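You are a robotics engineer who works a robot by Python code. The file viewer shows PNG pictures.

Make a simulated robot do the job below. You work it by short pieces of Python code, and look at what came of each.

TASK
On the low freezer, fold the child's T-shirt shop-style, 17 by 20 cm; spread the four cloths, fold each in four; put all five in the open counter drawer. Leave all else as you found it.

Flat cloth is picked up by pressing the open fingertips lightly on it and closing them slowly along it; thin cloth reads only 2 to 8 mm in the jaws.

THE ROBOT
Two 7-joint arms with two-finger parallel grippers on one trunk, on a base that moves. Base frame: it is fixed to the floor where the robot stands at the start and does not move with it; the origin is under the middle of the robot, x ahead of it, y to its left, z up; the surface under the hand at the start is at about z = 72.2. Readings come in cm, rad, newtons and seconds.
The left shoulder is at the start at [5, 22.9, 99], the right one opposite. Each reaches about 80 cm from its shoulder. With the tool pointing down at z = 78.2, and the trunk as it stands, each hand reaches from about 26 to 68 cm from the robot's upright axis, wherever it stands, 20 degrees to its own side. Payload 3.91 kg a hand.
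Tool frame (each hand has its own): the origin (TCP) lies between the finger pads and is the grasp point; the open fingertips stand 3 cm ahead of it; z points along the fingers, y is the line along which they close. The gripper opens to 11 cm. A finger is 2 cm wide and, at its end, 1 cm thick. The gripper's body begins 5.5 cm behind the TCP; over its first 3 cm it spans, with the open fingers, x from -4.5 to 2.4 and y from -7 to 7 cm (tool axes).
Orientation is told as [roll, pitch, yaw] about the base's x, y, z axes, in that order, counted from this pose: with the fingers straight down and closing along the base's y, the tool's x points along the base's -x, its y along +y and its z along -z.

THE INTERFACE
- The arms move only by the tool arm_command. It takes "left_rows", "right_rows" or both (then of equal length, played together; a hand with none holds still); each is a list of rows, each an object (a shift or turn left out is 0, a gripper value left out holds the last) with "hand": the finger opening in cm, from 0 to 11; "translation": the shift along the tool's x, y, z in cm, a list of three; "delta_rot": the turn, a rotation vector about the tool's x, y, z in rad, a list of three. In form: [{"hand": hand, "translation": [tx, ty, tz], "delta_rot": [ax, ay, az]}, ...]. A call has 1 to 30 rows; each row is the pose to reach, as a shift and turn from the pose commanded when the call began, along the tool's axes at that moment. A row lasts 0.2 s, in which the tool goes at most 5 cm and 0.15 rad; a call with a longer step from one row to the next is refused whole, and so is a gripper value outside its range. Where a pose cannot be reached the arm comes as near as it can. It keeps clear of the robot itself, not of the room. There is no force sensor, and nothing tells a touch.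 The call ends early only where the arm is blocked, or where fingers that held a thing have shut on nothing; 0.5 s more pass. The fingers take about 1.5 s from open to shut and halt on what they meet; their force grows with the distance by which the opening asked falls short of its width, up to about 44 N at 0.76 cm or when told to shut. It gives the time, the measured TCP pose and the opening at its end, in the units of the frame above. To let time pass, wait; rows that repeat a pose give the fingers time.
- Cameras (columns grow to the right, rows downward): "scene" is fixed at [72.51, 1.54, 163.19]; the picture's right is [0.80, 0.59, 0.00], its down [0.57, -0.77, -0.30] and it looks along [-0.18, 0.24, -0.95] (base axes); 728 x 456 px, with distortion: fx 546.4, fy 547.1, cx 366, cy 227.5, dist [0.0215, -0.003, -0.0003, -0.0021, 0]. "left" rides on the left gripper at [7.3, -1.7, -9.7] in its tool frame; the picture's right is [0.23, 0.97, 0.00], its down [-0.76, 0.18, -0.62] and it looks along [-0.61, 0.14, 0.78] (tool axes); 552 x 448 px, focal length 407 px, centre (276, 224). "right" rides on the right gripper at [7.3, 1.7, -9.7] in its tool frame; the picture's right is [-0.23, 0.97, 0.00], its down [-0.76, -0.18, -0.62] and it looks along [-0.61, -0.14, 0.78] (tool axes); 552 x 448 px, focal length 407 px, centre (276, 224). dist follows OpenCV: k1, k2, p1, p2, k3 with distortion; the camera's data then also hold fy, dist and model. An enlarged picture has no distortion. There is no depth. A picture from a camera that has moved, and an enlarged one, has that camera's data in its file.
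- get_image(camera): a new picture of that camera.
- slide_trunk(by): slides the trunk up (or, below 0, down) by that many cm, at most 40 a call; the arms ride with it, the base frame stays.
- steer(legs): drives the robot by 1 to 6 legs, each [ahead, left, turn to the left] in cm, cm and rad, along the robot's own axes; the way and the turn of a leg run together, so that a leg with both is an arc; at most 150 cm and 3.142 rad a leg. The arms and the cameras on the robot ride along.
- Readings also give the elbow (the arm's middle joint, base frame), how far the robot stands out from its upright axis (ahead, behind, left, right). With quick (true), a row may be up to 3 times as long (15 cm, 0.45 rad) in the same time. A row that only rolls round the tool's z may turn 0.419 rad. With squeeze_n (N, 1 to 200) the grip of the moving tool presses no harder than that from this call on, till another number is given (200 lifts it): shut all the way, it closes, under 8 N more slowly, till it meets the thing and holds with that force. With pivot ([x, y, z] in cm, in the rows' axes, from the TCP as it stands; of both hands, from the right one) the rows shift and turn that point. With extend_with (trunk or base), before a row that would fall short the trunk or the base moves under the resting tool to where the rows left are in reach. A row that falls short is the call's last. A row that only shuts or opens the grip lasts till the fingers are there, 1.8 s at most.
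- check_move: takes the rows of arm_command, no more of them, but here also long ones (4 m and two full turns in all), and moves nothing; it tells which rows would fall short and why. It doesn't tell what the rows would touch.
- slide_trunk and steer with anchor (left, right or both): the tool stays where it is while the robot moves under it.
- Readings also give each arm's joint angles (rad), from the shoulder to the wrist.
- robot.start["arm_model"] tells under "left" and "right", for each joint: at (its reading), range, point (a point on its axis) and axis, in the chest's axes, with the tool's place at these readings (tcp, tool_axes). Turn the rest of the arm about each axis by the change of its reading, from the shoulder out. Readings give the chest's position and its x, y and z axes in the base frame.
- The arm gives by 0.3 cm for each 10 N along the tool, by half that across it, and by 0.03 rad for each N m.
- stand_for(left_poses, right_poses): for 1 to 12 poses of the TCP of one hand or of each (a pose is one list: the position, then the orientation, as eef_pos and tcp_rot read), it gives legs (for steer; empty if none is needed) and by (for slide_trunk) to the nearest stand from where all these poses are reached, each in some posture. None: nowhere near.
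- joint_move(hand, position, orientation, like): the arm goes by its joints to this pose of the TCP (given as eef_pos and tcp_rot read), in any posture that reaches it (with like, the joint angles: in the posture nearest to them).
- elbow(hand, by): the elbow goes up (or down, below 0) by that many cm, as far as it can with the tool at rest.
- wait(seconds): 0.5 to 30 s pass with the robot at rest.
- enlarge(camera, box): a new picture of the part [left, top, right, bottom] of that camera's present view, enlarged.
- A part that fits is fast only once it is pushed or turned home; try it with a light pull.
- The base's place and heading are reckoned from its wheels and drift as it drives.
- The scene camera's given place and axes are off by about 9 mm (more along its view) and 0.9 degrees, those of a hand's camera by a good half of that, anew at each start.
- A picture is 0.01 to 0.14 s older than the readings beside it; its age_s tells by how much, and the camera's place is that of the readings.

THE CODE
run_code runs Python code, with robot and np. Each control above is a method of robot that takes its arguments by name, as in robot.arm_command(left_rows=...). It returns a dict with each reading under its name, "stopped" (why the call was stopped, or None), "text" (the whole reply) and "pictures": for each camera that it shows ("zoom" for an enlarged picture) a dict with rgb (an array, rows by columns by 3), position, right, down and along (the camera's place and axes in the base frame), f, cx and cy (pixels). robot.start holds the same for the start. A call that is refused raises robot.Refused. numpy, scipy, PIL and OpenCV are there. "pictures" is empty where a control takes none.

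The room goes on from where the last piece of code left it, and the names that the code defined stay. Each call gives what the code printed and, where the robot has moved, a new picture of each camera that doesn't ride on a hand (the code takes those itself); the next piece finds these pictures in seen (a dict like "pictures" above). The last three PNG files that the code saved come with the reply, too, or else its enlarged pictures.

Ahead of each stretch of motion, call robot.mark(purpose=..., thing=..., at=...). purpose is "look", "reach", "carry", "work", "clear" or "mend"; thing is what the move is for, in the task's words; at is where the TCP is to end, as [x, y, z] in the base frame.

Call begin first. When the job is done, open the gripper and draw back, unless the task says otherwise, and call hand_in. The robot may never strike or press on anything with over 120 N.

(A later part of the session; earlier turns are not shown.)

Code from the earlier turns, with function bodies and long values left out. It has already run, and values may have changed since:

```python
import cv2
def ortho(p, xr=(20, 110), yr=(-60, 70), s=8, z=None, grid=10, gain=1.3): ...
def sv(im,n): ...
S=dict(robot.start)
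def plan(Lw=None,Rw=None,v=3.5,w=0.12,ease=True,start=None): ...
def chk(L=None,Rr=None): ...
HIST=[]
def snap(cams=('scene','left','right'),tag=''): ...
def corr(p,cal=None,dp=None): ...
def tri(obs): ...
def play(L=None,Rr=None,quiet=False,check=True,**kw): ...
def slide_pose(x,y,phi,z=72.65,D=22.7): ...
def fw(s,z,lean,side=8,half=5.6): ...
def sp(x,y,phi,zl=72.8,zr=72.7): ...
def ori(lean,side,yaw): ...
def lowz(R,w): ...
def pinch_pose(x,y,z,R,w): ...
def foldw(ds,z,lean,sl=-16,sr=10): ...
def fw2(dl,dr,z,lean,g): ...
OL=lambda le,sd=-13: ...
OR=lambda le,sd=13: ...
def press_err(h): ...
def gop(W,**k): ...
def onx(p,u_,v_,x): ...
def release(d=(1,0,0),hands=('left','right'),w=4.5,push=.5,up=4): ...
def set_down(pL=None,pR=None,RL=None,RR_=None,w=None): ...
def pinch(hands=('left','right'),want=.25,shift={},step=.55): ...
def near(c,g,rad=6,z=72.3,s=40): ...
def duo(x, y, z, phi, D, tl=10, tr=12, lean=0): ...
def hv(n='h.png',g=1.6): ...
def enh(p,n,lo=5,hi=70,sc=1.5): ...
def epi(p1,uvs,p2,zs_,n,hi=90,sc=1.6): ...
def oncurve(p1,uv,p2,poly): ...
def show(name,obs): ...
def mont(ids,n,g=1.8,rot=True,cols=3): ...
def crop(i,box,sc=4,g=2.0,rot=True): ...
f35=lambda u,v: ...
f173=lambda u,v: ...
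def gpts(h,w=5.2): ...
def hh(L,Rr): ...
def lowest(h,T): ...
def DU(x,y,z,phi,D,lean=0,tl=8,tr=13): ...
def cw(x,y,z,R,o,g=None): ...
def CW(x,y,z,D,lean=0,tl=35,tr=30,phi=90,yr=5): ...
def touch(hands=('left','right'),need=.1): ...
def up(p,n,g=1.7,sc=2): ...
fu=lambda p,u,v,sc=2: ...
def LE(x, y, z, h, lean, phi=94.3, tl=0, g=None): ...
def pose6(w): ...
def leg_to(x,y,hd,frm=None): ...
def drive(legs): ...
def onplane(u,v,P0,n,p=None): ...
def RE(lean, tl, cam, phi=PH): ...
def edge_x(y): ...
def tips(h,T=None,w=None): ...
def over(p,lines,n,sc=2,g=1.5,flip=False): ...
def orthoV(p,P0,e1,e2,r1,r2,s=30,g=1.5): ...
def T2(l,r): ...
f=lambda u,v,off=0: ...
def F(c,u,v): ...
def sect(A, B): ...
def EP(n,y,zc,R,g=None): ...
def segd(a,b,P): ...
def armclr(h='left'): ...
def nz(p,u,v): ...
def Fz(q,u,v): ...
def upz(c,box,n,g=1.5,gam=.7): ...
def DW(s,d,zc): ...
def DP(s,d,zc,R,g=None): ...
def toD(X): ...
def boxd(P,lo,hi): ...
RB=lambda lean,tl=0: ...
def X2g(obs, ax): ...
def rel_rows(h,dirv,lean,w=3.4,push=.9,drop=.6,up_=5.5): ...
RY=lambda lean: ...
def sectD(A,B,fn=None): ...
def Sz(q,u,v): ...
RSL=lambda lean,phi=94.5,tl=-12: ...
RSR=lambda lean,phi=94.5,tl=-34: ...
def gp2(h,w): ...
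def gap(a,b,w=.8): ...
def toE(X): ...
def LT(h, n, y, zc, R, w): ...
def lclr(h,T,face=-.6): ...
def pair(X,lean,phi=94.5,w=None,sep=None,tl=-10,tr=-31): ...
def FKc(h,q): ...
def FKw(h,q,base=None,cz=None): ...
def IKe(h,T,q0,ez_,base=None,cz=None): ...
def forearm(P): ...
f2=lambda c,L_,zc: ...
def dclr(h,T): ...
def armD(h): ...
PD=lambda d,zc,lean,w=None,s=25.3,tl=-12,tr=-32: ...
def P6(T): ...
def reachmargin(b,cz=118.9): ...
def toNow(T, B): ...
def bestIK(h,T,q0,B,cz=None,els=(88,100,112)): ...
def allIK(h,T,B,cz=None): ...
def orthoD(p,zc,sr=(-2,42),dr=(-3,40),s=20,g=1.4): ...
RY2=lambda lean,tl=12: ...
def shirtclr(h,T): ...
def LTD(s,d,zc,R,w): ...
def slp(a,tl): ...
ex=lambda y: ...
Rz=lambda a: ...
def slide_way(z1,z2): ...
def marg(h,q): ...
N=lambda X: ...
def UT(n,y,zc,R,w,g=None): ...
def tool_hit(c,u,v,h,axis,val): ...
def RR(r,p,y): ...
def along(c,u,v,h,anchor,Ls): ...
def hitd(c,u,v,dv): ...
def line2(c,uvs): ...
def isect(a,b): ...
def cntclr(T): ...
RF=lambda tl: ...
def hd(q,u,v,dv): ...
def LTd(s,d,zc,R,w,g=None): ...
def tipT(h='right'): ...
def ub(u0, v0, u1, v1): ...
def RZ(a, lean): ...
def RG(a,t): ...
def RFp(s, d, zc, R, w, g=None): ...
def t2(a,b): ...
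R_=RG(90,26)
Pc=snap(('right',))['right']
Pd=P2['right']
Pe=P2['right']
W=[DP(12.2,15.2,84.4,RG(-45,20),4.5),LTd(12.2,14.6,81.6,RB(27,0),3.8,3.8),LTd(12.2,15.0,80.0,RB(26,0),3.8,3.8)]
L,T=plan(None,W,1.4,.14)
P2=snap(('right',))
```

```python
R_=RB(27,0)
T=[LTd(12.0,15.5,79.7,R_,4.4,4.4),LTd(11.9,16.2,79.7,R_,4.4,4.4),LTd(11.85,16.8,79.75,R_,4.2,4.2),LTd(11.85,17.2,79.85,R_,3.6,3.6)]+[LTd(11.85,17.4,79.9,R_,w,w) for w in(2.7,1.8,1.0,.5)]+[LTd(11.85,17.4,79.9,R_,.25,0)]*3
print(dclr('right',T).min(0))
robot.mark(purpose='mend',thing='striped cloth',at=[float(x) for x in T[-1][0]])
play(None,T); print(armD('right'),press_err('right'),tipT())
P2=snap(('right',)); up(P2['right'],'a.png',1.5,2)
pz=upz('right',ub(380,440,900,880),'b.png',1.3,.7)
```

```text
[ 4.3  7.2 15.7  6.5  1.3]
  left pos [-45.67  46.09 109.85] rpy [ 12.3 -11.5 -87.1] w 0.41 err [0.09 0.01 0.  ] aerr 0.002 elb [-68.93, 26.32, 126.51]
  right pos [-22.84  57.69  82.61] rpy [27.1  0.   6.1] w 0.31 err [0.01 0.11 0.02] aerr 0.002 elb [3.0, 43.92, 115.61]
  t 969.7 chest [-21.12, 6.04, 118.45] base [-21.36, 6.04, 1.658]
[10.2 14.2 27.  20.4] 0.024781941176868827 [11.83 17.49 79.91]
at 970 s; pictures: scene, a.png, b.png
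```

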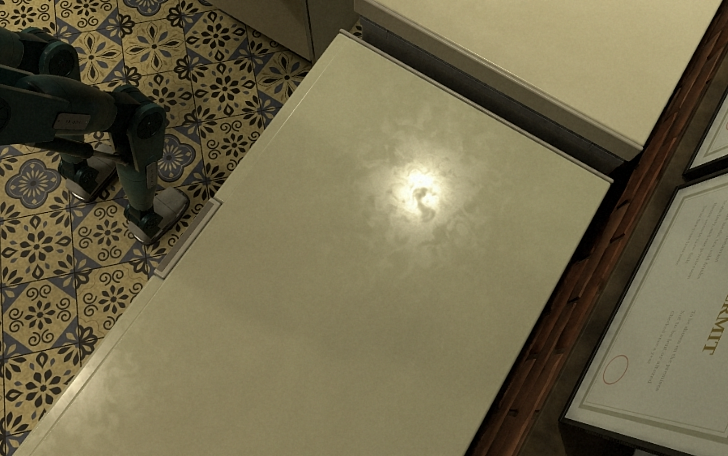

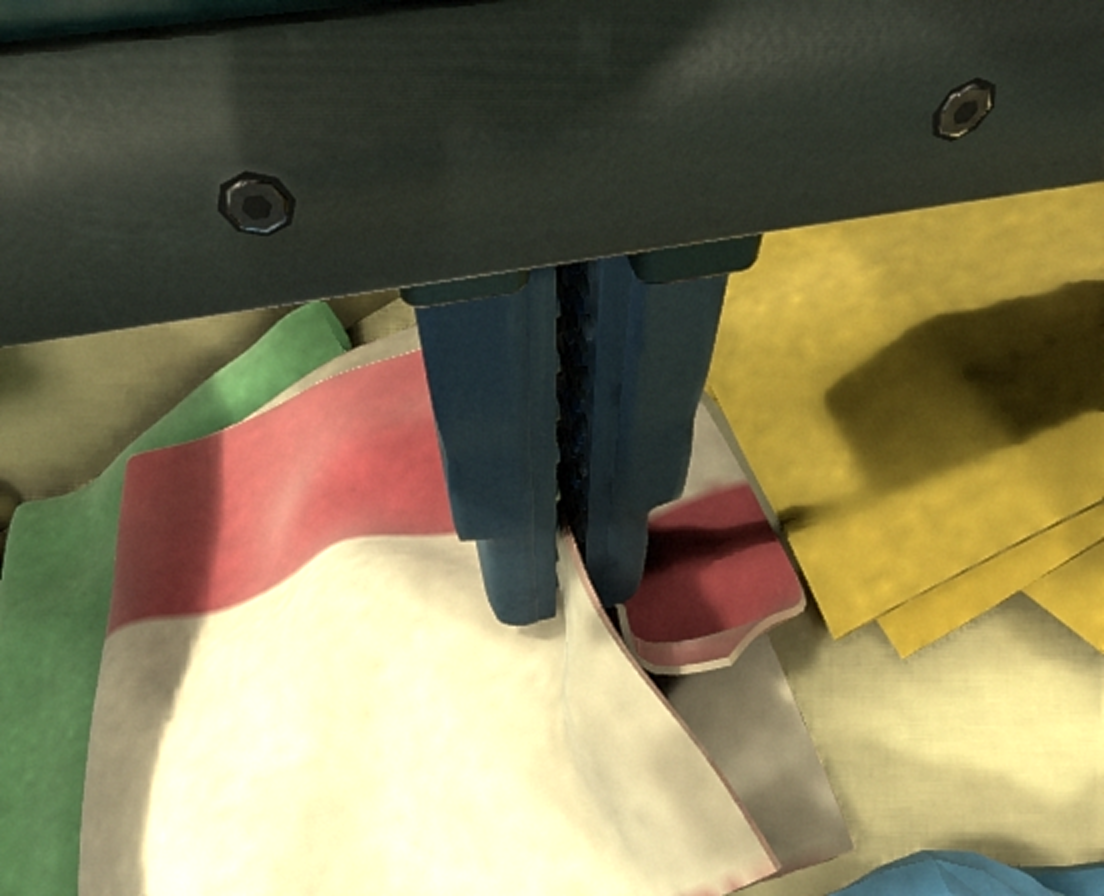

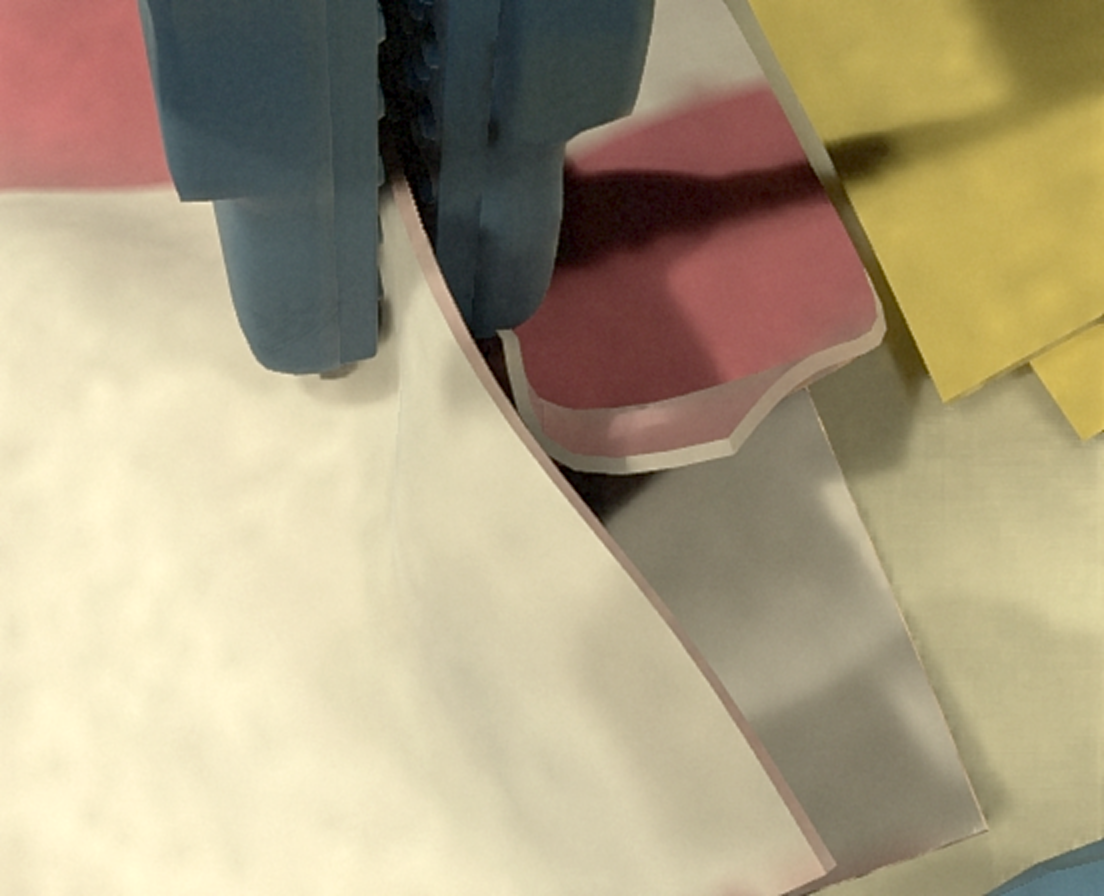

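```python
W=[LTd(12.4,17.7,81.8,RB(29,0),.25),LTd(12.2,19.6,85.0,RB(36,0),.25)]
L,T=plan(None,W,1.2,.1); print(len(T),dclr('right',T).min(0))
robot.mark(purpose='mend',thing='striped cloth',at=[float(x) for x in T[-1][0]])
play(None,T); print(armD('right'))
P2=snap(('right',)); up(P2['right'],'a.png',1.5,2)
pz=upz('right',ub(460,420,1000,880),'b.png',1.4,.65)
sv(orthoD(P2['right'],78.5,(-2,24),(10,36),36,1.3),'c.png')
```

```text
6 [ 4.3  7.3 15.4  7.3  1.7]
  left pos [-45.67  46.09 109.85] rpy [ 12.3 -11.5 -87.1] w 0.41 err [0.09 0.01 0.  ] aerr 0.002 elb [-68.93, 26.32, 126.51]
  right pos [-23.34  59.36  87.53] rpy [35.9  0.   6.1] w 0.31 err [0.05 0.03 0.07] aerr 0.003 elb [3.5, 44.0, 117.99]
  t 971.3 chest [-21.12, 6.04, 118.45] base [-21.36, 6.04, 1.658]
[12.6 17.  28.1 21.9]
at 971 s; pictures: scene, a.png, b.png, c.png
```

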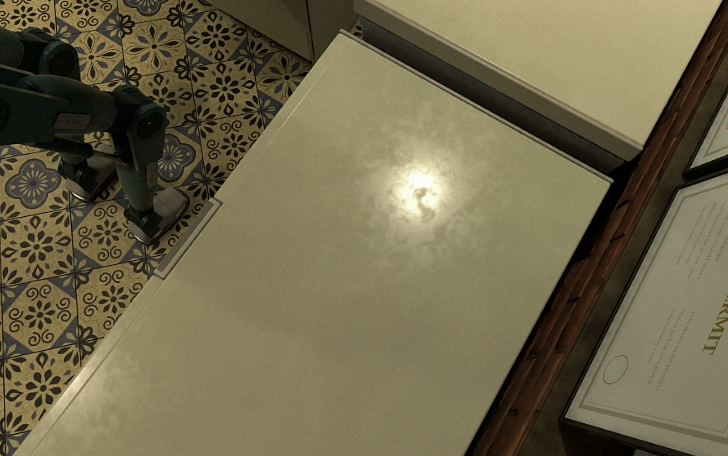

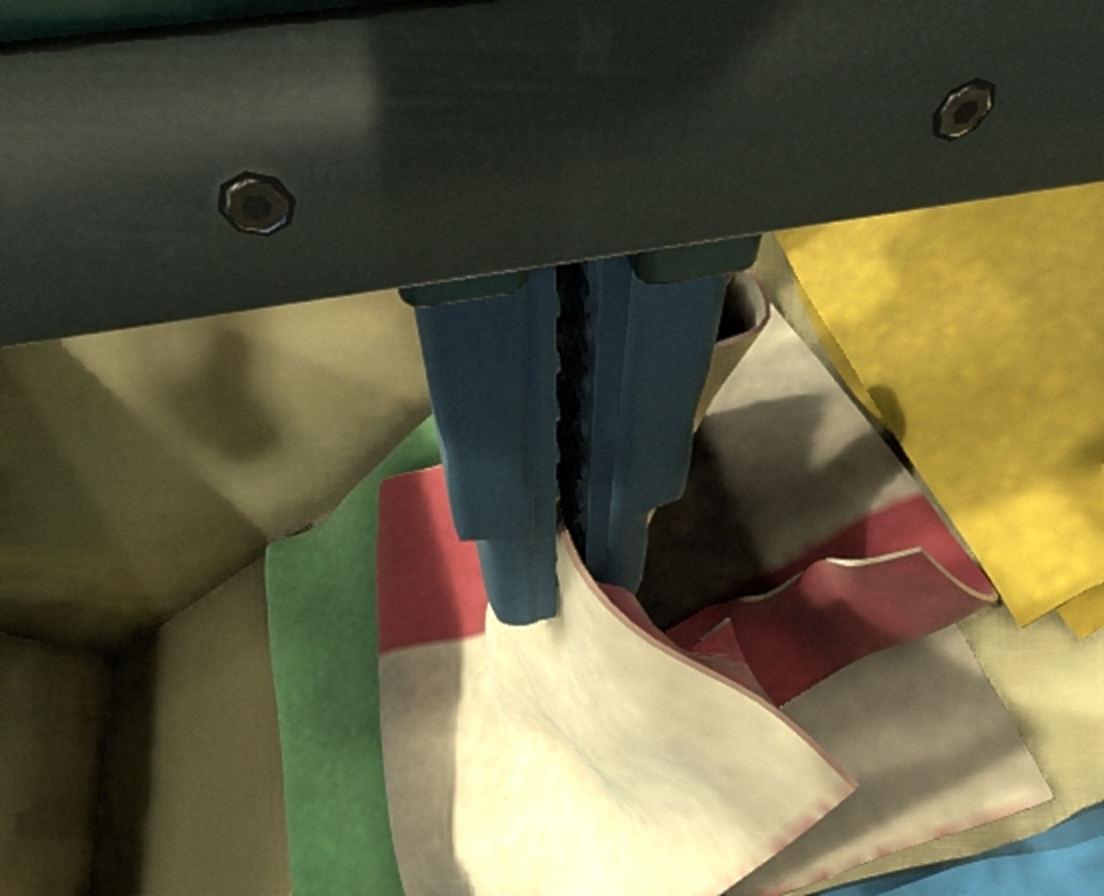

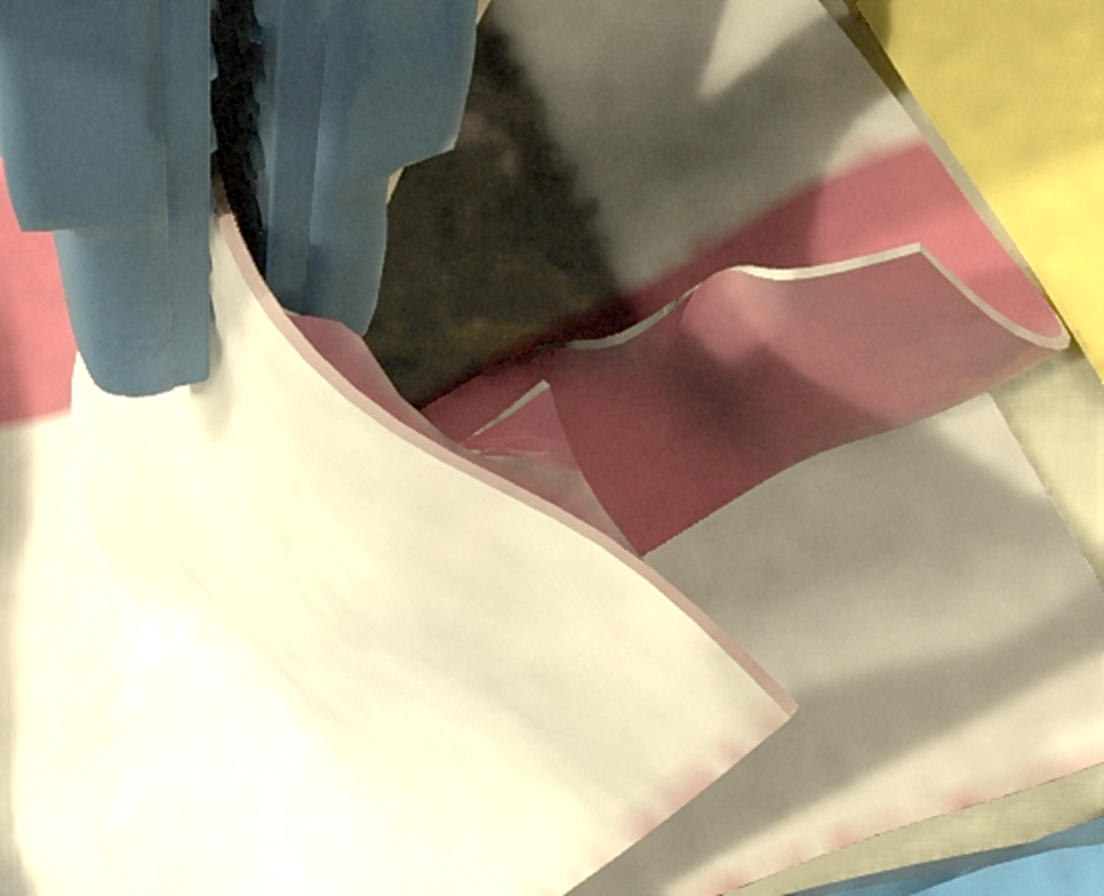

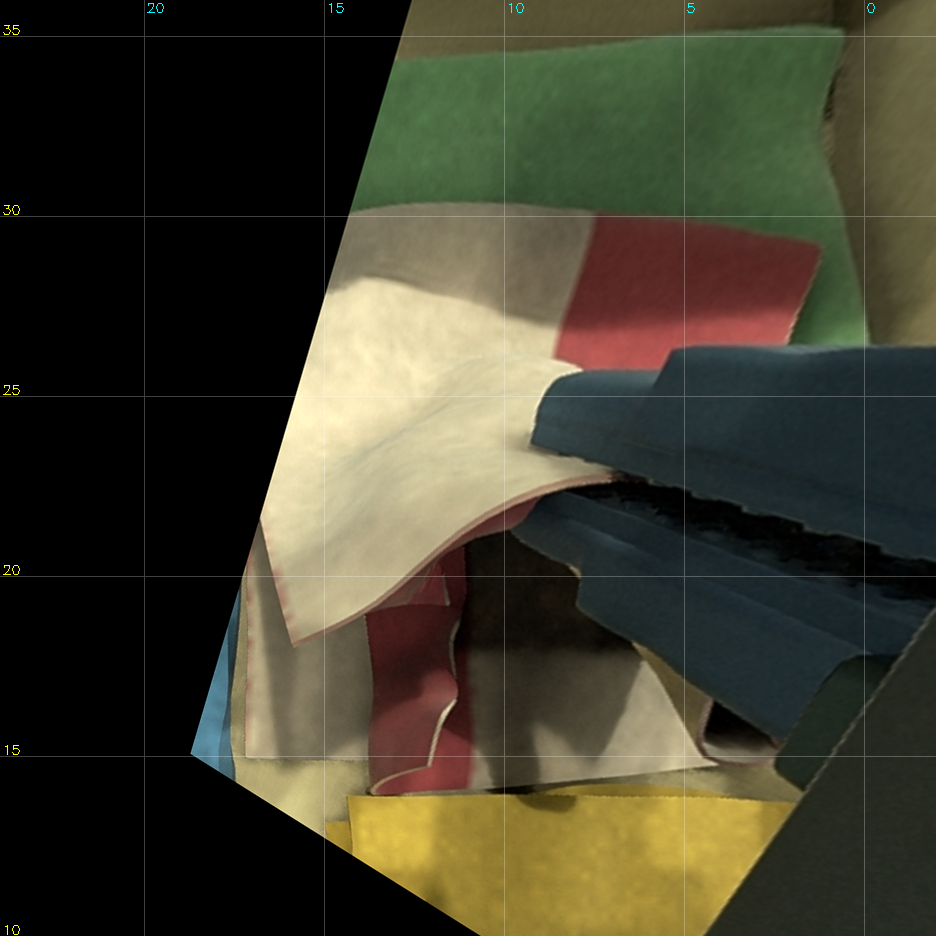

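```python
W=[LTd(11.6,22.4,88.3,RB(45,0),.25),LTd(11.2,24.0,92.0,RB(52,0),.25),LTd(11.0,23.8,96.0,RB(54,0),.25)]
L,T=plan(None,W,1.5,.1); print(len(T),dclr('right',T).min(0),chk(None,T))
assert dclr('right',T).min(0)[:4].min()>1.5
robot.mark(purpose='mend',thing='striped cloth',at=[float(x) for x in T[-1][0]])
play(None,T); print(armD('right'))
P2=snap(('right',)); up(P2['right'],'a.png',1.6,2)
pz=upz('right',ub(500,420,1100,894),'b.png',1.5,.6)
```

```text
9 [ 5.6  6.6 16.1  2.6  6.6] every row is in reach
  left pos [-45.66  46.08 109.85] rpy [ 12.3 -11.5 -87.1] w 0.41 err [0.1 0.  0. ] aerr 0.002 elb [-68.93, 26.32, 126.51]
  right pos [-22.53  62.96  97.8 ] rpy [54.   0.1  6.1] w 0.31 err [ 0.03  0.01 -0.04] aerr 0.002 elb [5.41, 43.5, 122.9]
  t 973.5 chest [-21.11, 6.03, 118.41] base [-21.36, 6.04, 1.658]
[17.9 21.6 32.2 25.1]
at 974 s; pictures: scene, a.png, b.png
```

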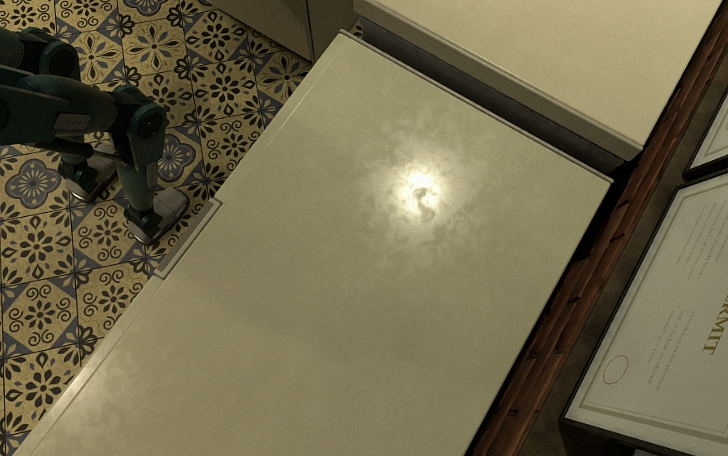

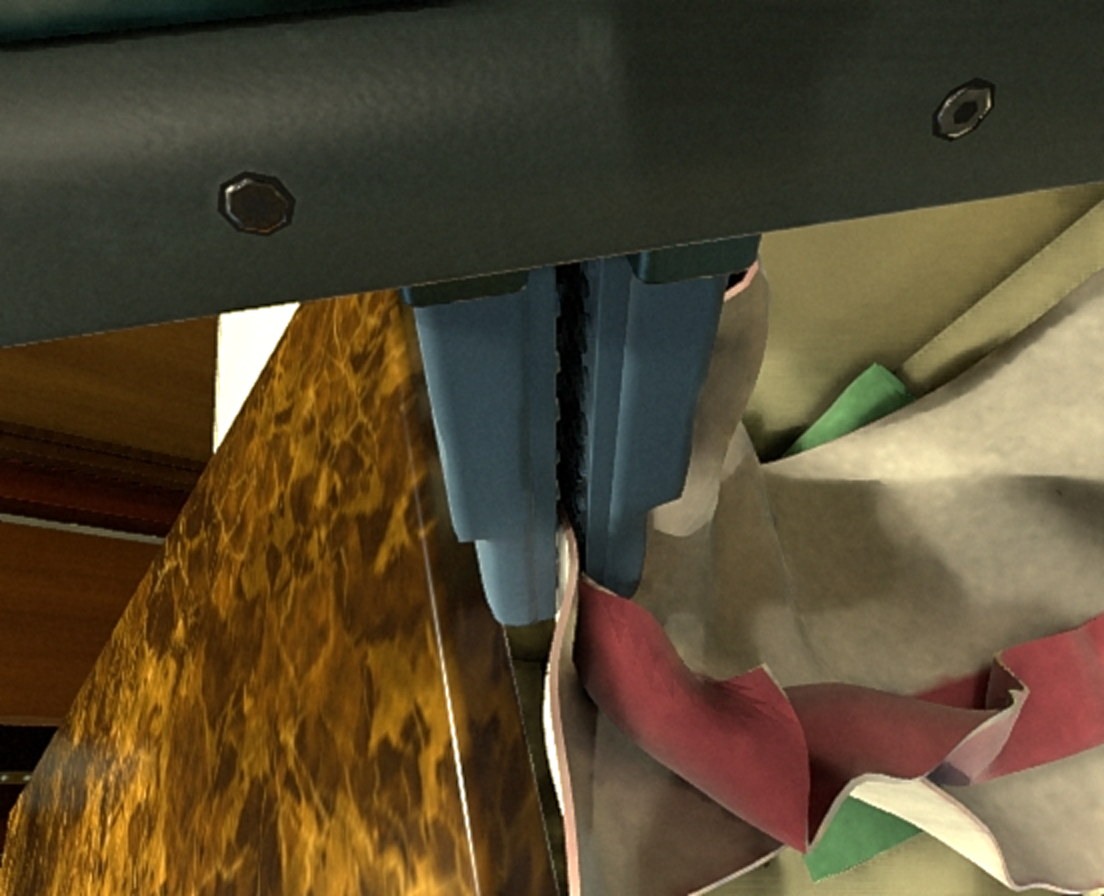

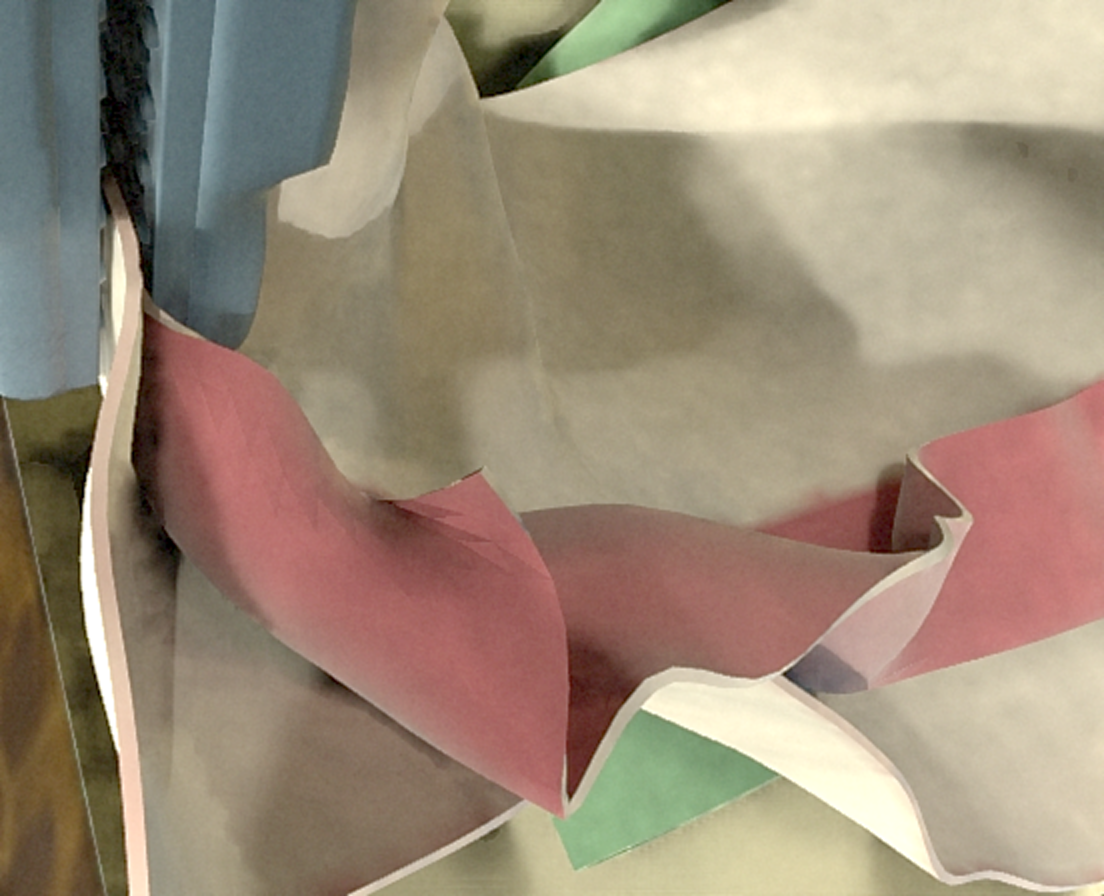

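```python
W=[LTd(10.9,22.6,98.5,RB(46,0),.25),LTd(10.8,21.0,100.8,RB(36,0),.25)]
L,T=plan(None,W,1.2,.1); print(len(T),dclr('right',T).min(0),chk(None,T))
robot.mark(purpose='mend',thing='striped cloth',at=[float(x) for x in T[-1][0]])
play(None,T); print(armD('right'))
P2=snap(('right','left')); up(P2['right'],'a.png',1.6,2)
pz=upz('right',ub(560,400,1100,860),'b.png',1.5,.6)
up(P2['left'],'c.png',1.6,2)
```

```text
6 [10.7  8.5 21.   3.4 17.3] every row is in reach
  left pos [-45.67  46.09 109.84] rpy [ 12.4 -11.5 -87.1] w 0.41 err [ 0.09  0.01 -0.01] aerr 0.001 elb [-68.93, 26.32, 126.51]
  right pos [-22.13  60.94 103.32] rpy [35.9  0.   6. ] w 0.31 err [0.01 0.07 0.06] aerr 0.001 elb [6.89, 42.29, 127.19]
  t 975.6 chest [-21.12, 6.04, 118.41] base [-21.36, 6.04, 1.658]
[27.8 30.3 38.8 29.8]
at 976 s; pictures: scene, a.png, b.png, c.png
```

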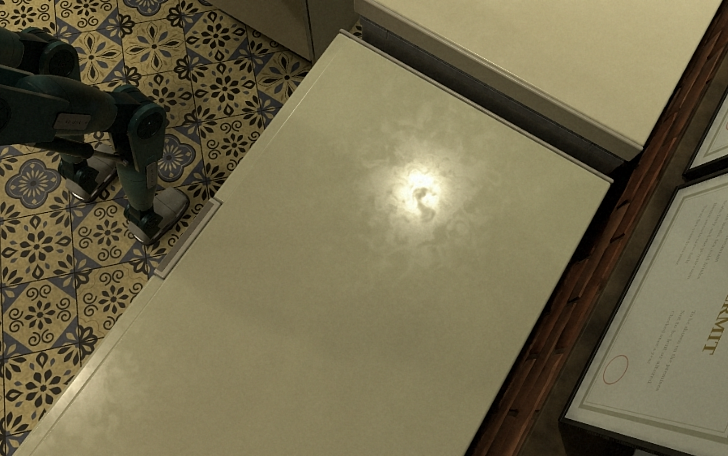

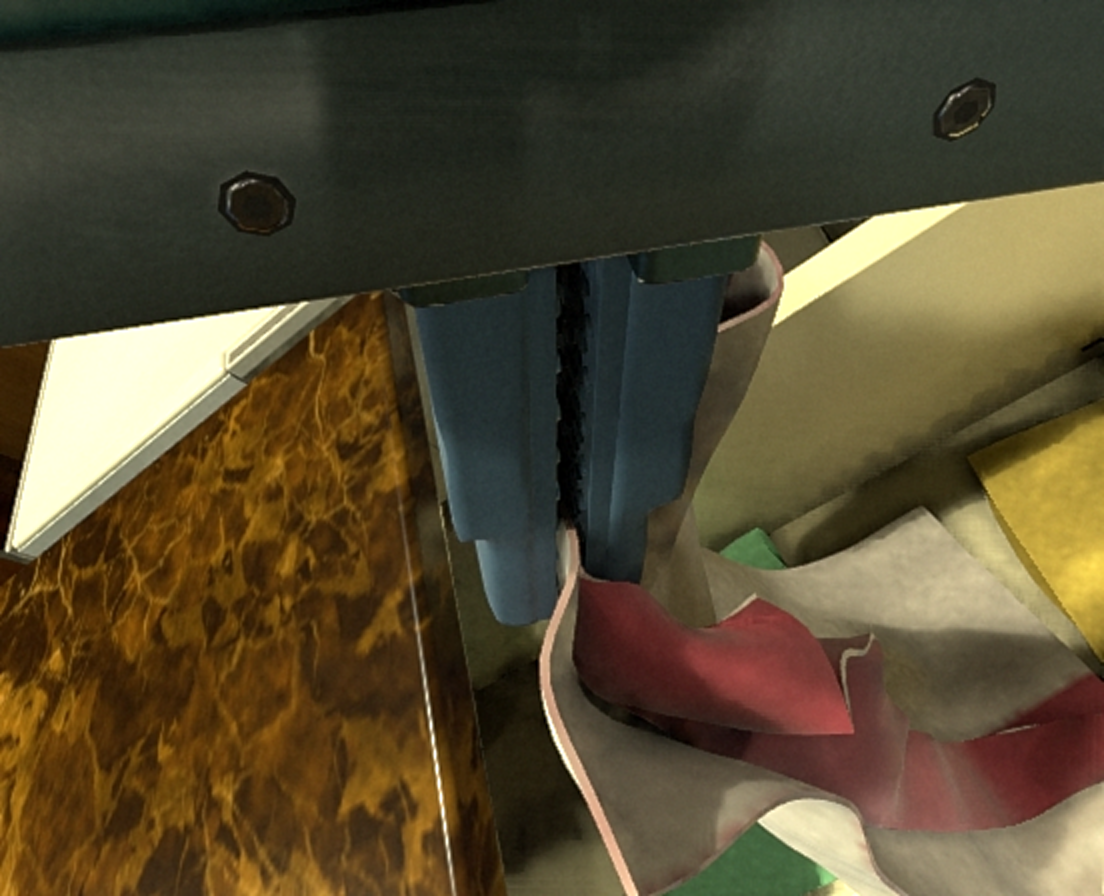

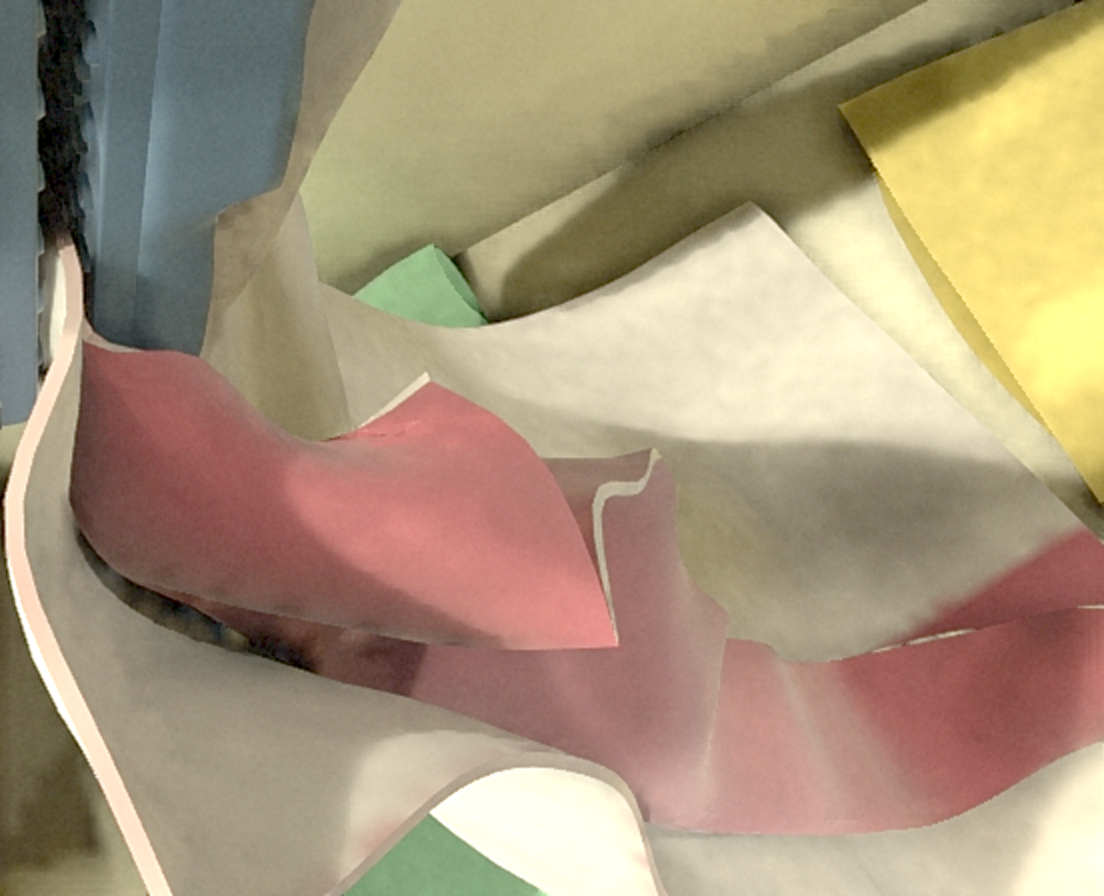

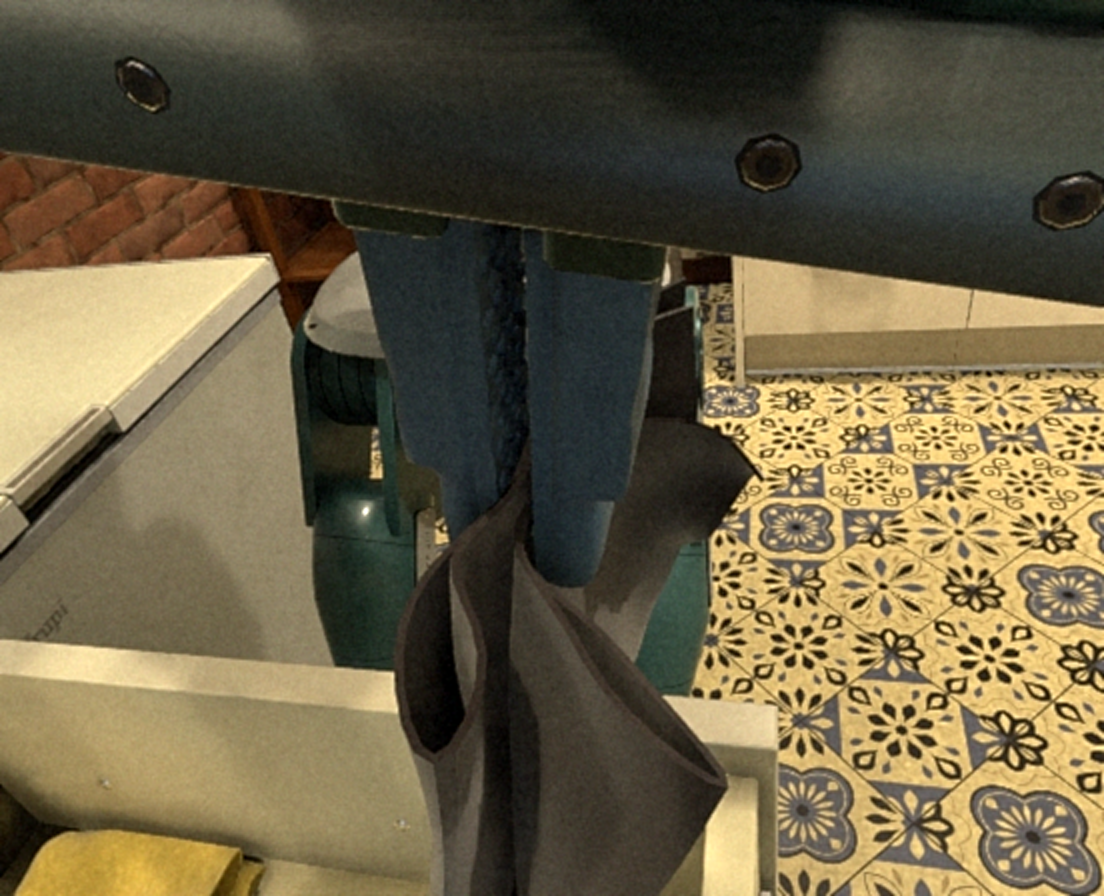

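```python
import types
fns=[k for k,v in globals().items() if isinstance(v,types.FunctionType)]
print(fns)
from collections import Counter
print(Counter([tuple(np.round(h['base'],1)) for h in HIST]).most_common(30))
```

```text
['save', 'proj', 'ray', 'bp', 'ortho', 'sv', 'zoom', 'rpy2R', 'R2rpy', 'RR', 'meas', 'upd', 'sync', 'rows_of', 'status', 'play', 'curve', 'plan', 'chk', 'go', 'snap', 'least_squares', 'corr', 'bundle', 'F', 'fk', 'tilt', 'wristd', 'tryp', 'tri', 'ez', 'ezw', 'drawtips', 'tipoff', 'tcp_at', 'close_rows', 'bar', 'chkw', 'down_rows', 'hv', 'gobar', 'rel', 'tipw', 'lean2', 'slide_pose', 'fw', 'sp', 'ori', 'lowz', 'pinch_pose', 'foldw', 'fw2', 'OL', 'OR', 'near', 'touch', 'press_err', 'pinch', 'pair', 'gop', 'onx', 'release', 'set_down', 'duo', 'enh', 'Rz', 'epi', 'oncurve', 'up', 'show', 'mont', 'crop', 'f35', 'f173', 'gpts', 'hh', 'lowest', 'DU', 'RY', 'cw', 'CW', 'RG', 'fu', 'LE', 'pose6', 'leg_to', 'drive', 'ex', 'onplane', 'RE', 'f', 'edge_x', 'tips', 'over', 'orthoV', 'T2', 'sect', 'EP', 'segd', 'armclr', 'nz', 'Fz', 'upz', 'DW', 'DP', 'toD', 'boxd', 'dclr', 'RB', 'X2g', 'rel_rows', 'armD', 'sectD', 'Sz', 'RSL', 'RSR', 'gp2', 'gap', 'toE', 'LT', 'lclr', 'FKc', 'FKw', 'IKe', 'forearm', 'f2', 'PD', 'P6', 'reachmargin', 'toNow', 'bestIK', 'allIK', 'orthoD', 'RY2', 'shirtclr', 'LTD', 'slp', 'slide_way', 'marg', 'N', 'UT', 'tool_hit', 'along', 'hitd', 'line2', 'isect', 'cntclr', 'RF', 'hd', 'LTd', 'tipT', 'ub', 'RZ', 'RFp', 't2']
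[((np.float64(4.2), np.float64(-3.5), np.float64(0.0)), 412), ((np.float64(-21.4), np.float64(6.0), np.float64(1.7)), 80), ((np.float64(-31.3), np.float64(4.5), np.float64(1.7)), 51), ((np.float64(-20.6), np.float64(5.9), np.float64(1.6)), 27), ((np.float64(-9.8), np.float64(3.7), np.float64(0.4)), 24), ((np.float64(-10.5), np.float64(-16.8), np.float64(0.1)), 24), ((np.float64(-11.8), np.float64(-30.9), np.float64(0.2)), 19), ((np.float64(0.2), np.float64(-20.4), np.float64(-0.2)), 13), ((np.float64(-0.3), np.float64(-0.0), np.float64(0.0)), 6)]
at 976 s; pictures: none, as the robot has not moved
```

```python
Ps=snap(('scene',))['scene']
sv(ortho(corr(Ps),(10,100),(-60,65),s=8),'a.png')
print(S['stands out'],S['trunk travel left (down, up)'])
ks=[(i,h['cam'],h['tag'],tuple(np.round(h['base'],2))) for i,h in enumerate(HIST)]
last=None
for k in ks:
    if k[3]!=last: print(k); last=k[3]
```

```text
[58.0, 30.0, 53.0, 38.0] [-40.5, 9.8]
(0, 'scene', 'start', (np.float64(-0.33), np.float64(-0.03), np.float64(0.0)))
(6, 'scene', '', (np.float64(4.17), np.float64(-3.47), np.float64(0.0)))
(19, 'scene', '', (np.float64(4.16), np.float64(-3.47), np.float64(0.0)))
(22, 'scene', '', (np.float64(4.17), np.float64(-3.47), np.float64(0.0)))
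(37, 'scene', '', (np.float64(4.16), np.float64(-3.47), np.float64(0.0)))
(40, 'scene', '', (np.float64(4.17), np.float64(-3.47), np.float64(0.0)))
(43, 'scene', '', (np.float64(4.16), np.float64(-3.47), np.float64(0.0)))
(46, 'left', '', (np.float64(4.17), np.float64(-3.47), np.float64(0.0)))
(211, 'scene', '', (np.float64(4.16), np.float64(-3.47), np.float64(0.0)))
(214, 'scene', '', (np.float64(4.17), np.float64(-3.47), np.float64(0.0)))
(229, 'scene', '', (np.float64(4.16), np.float64(-3.47), np.float64(0.0)))
(232, 'scene', '', (np.float64(4.17), np.float64(-3.47), np.float64(0.0)))
(250, 'scene', '', (np.float64(4.16), np.float64(-3.47), np.float64(0.0)))
(253, 'scene', '', (np.float64(4.17), np.float64(-3.47), np.float64(0.0)))
(256, 'scene', '', (np.float64(4.16), np.float64(-3.47), np.float64(0.0)))
(259, 'scene', '', (np.float64(4.17), np.float64(-3.47), np.float64(0.0)))
(307, 'scene', '', (np.float64(4.16), np.float64(-3.47), np.float64(0.0)))
(310, 'scene', '', (np.float64(4.17), np.float64(-3.47), np.float64(0.0)))
(394, 'scene', '', (np.float64(4.16), np.float64(-3.47), np.float64(0.0)))
(400, 'scene', '', (np.float64(4.17), np.float64(-3.47), np.float64(0.0)))
(418, 'scene', '', (np.float64(-9.77), np.float64(3.71), np.float64(0.35)))
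(424, 'scene', '', (np.float64(-9.81), np.float64(3.72), np.float64(0.35)))
(442, 'scene', '', (np.float64(-20.56), np.float64(5.92), np.float64(1.65)))
(445, 'scene', '', (np.float64(-20.56), np.float64(5.91), np.float64(1.65)))
(463, 'scene', '', (np.float64(-20.56), np.float64(5.92), np.float64(1.65)))
(466, 'scene', '', (np.float64(-20.56), np.float64(5.91), np.float64(1.65)))
(469, 'scene', '', (np.float64(-10.51), np.float64(-16.77), np.float64(0.15)))
(472, 'scene', '', (np.float64(-10.51), np.float64(-16.79), np.float64(0.15)))
(481, 'scene', '', (np.float64(-10.52), np.float64(-16.79), np.float64(0.15)))
(484, 'scene', '', (np.float64(-10.51), np.float64(-16.79), np.float64(0.15)))
(490, 'scene', '', (np.float64(-10.52), np.float64(-16.79), np.float64(0.15)))
(493, 'scene', '', (np.float64(-31.28), np.float64(4.46), np.float64(1.72)))
(511, 'scene', '', (np.float64(-31.3), np.float64(4.46), np.float64(1.73)))
(514, 'scene', '', (np.float64(-31.28), np.float64(4.46), np.float64(1.72)))
(544, 'scene', '', (np.float64(0.22), np.float64(-20.41), np.float64(-0.19)))
(547, 'scene', '', (np.float64(0.22), np.float64(-20.43), np.float64(-0.19)))
(557, 'scene', '', (np.float64(-11.75), np.float64(-30.87), np.float64(0.2)))
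(560, 'left', '', (np.float64(-11.79), np.float64(-30.9), np.float64(0.2)))
(562, 'left', '', (np.float64(-11.79), np.float64(-30.91), np.float64(0.2)))
(565, 'left', '', (np.float64(-11.79), np.float64(-30.9), np.float64(0.2)))
(576, 'scene', '', (np.float64(-21.39), np.float64(6.05), np.float64(1.66)))
(579, 'left', '', (np.float64(-21.36), np.float64(6.04), np.float64(1.66)))
at 976 s; pictures: a.png
```

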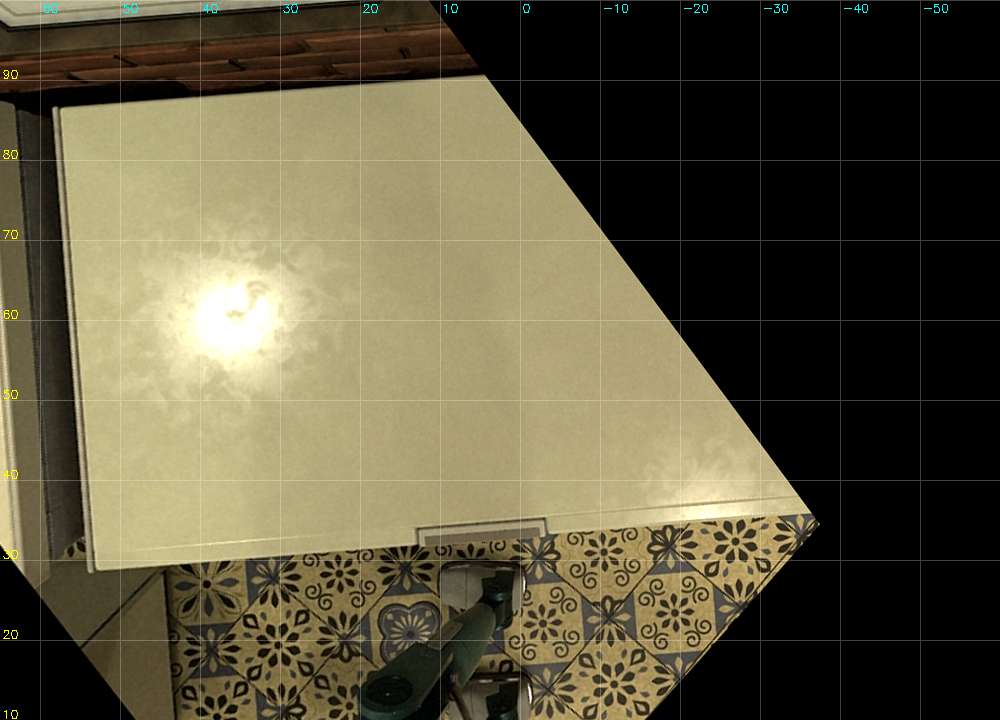

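```python
def mt(idx,n,cols=4,g=1.6,W_=368):
    ims=[]
    for i in idx:
        h=HIST[i]; im=h['rgb'] if h['cam']=='scene' else h['rgb'][::-1,::-1]
        im=cv2.resize(np.clip(im*g,0,255).astype(np.uint8),(W_,int(W_*.81)),interpolation=cv2.INTER_AREA).copy(); cv2.putText(im,'%d %s'%(i,h['cam']),(3,14),0,.5,(255,255,255),1); ims.append(im)
    while len(ims)%cols: ims.append(ims[0]*0)
    sv(np.vstack([np.hstack(ims[i:i+cols]) for i in range(0,len(ims),cols)]),n)
print([(i,HIST[i]['cam'][0]) for i in range(466,600)])
mt([i for i in range(469,493) if HIST[i]['cam']!='scene'],'a.png')
mt([i for i in range(493,544) if HIST[i]['cam']!='scene'][:20],'b.png')
mt([i for i in range(544,582) if HIST[i]['cam']!='scene'][:24],'c.png')
```

```text
[(466, 's'), (467, 'l'), (468, 'r'), (469, 's'), (470, 'l'), (471, 'r'), (472, 's'), (473, 'l'), (474, 'r'), (475, 's'), (476, 'l'), (477, 'r'), (478, 's'), (479, 'l'), (480, 'r'), (481, 's'), (482, 'l'), (483, 'r'), (484, 's'), (485, 'l'), (486, 'r'), (487, 's'), (488, 'l'), (489, 'r'), (490, 's'), (491, 'l'), (492, 'r'), (493, 's'), (494, 'l'), (495, 'r'), (496, 's'), (497, 'l'), (498, 'r'), (499, 's'), (500, 'l'), (501, 'r'), (502, 's'), (503, 'l'), (504, 'r'), (505, 's'), (506, 'l'), (507, 'r'), (508, 's'), (509, 'l'), (510, 'r'), (511, 's'), (512, 'l'), (513, 'r'), (514, 's'), (515, 'l'), (516, 'r'), (517, 's'), (518, 'l'), (519, 'r'), (520, 's'), (521, 'l'), (522, 'r'), (523, 's'), (524, 'l'), (525, 'r'), (526, 's'), (527, 'l'), (528, 'r'), (529, 's'), (530, 'l'), (531, 'r'), (532, 's'), (533, 'l'), (534, 'r'), (535, 's'), (536, 'l'), (537, 'r'), (538, 's'), (539, 'l'), (540, 'r'), (541, 's'), (542, 'l'), (543, 'r'), (544, 's'), (545, 'l'), (546, 'r'), (547, 's'), (548, 'l'), (549, 'r'), (550, 'l'), (551, 'r'), (552, 'l'), (553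, 'r'), (554, 's'), (555, 'l'), (556, 'r'), (557, 's'), (558, 'l'), (559, 'r'), (560, 'l'), (561, 'r'), (562, 'l'), (563, 'r'), (564, 's'), (565, 'l'), (566, 'r'), (567, 'l'), (568, 'r'), (569, 'l'), (570, 'r'), (571, 'l'), (572, 'r'), (573, 's'), (574, 'l'), (575, 'r'), (576, 's'), (577, 'l'), (578, 'r'), (579, 'l'), (580, 'r'), (581, 'r'), (582, 'r'), (583, 'r'), (584, 'r'), (585, 'r'), (586, 'r'), (587, 'r'), (588, 'r'), (589, 'r'), (590, 'r'), (591, 'r'), (592, 'r'), (593, 'r'), (594, 'r'), (595, 'l'), (596, 'r'), (597, 'r'), (598, 'r'), (599, 'r')]
at 976 s; pictures: a.png, b.png, c.png
```

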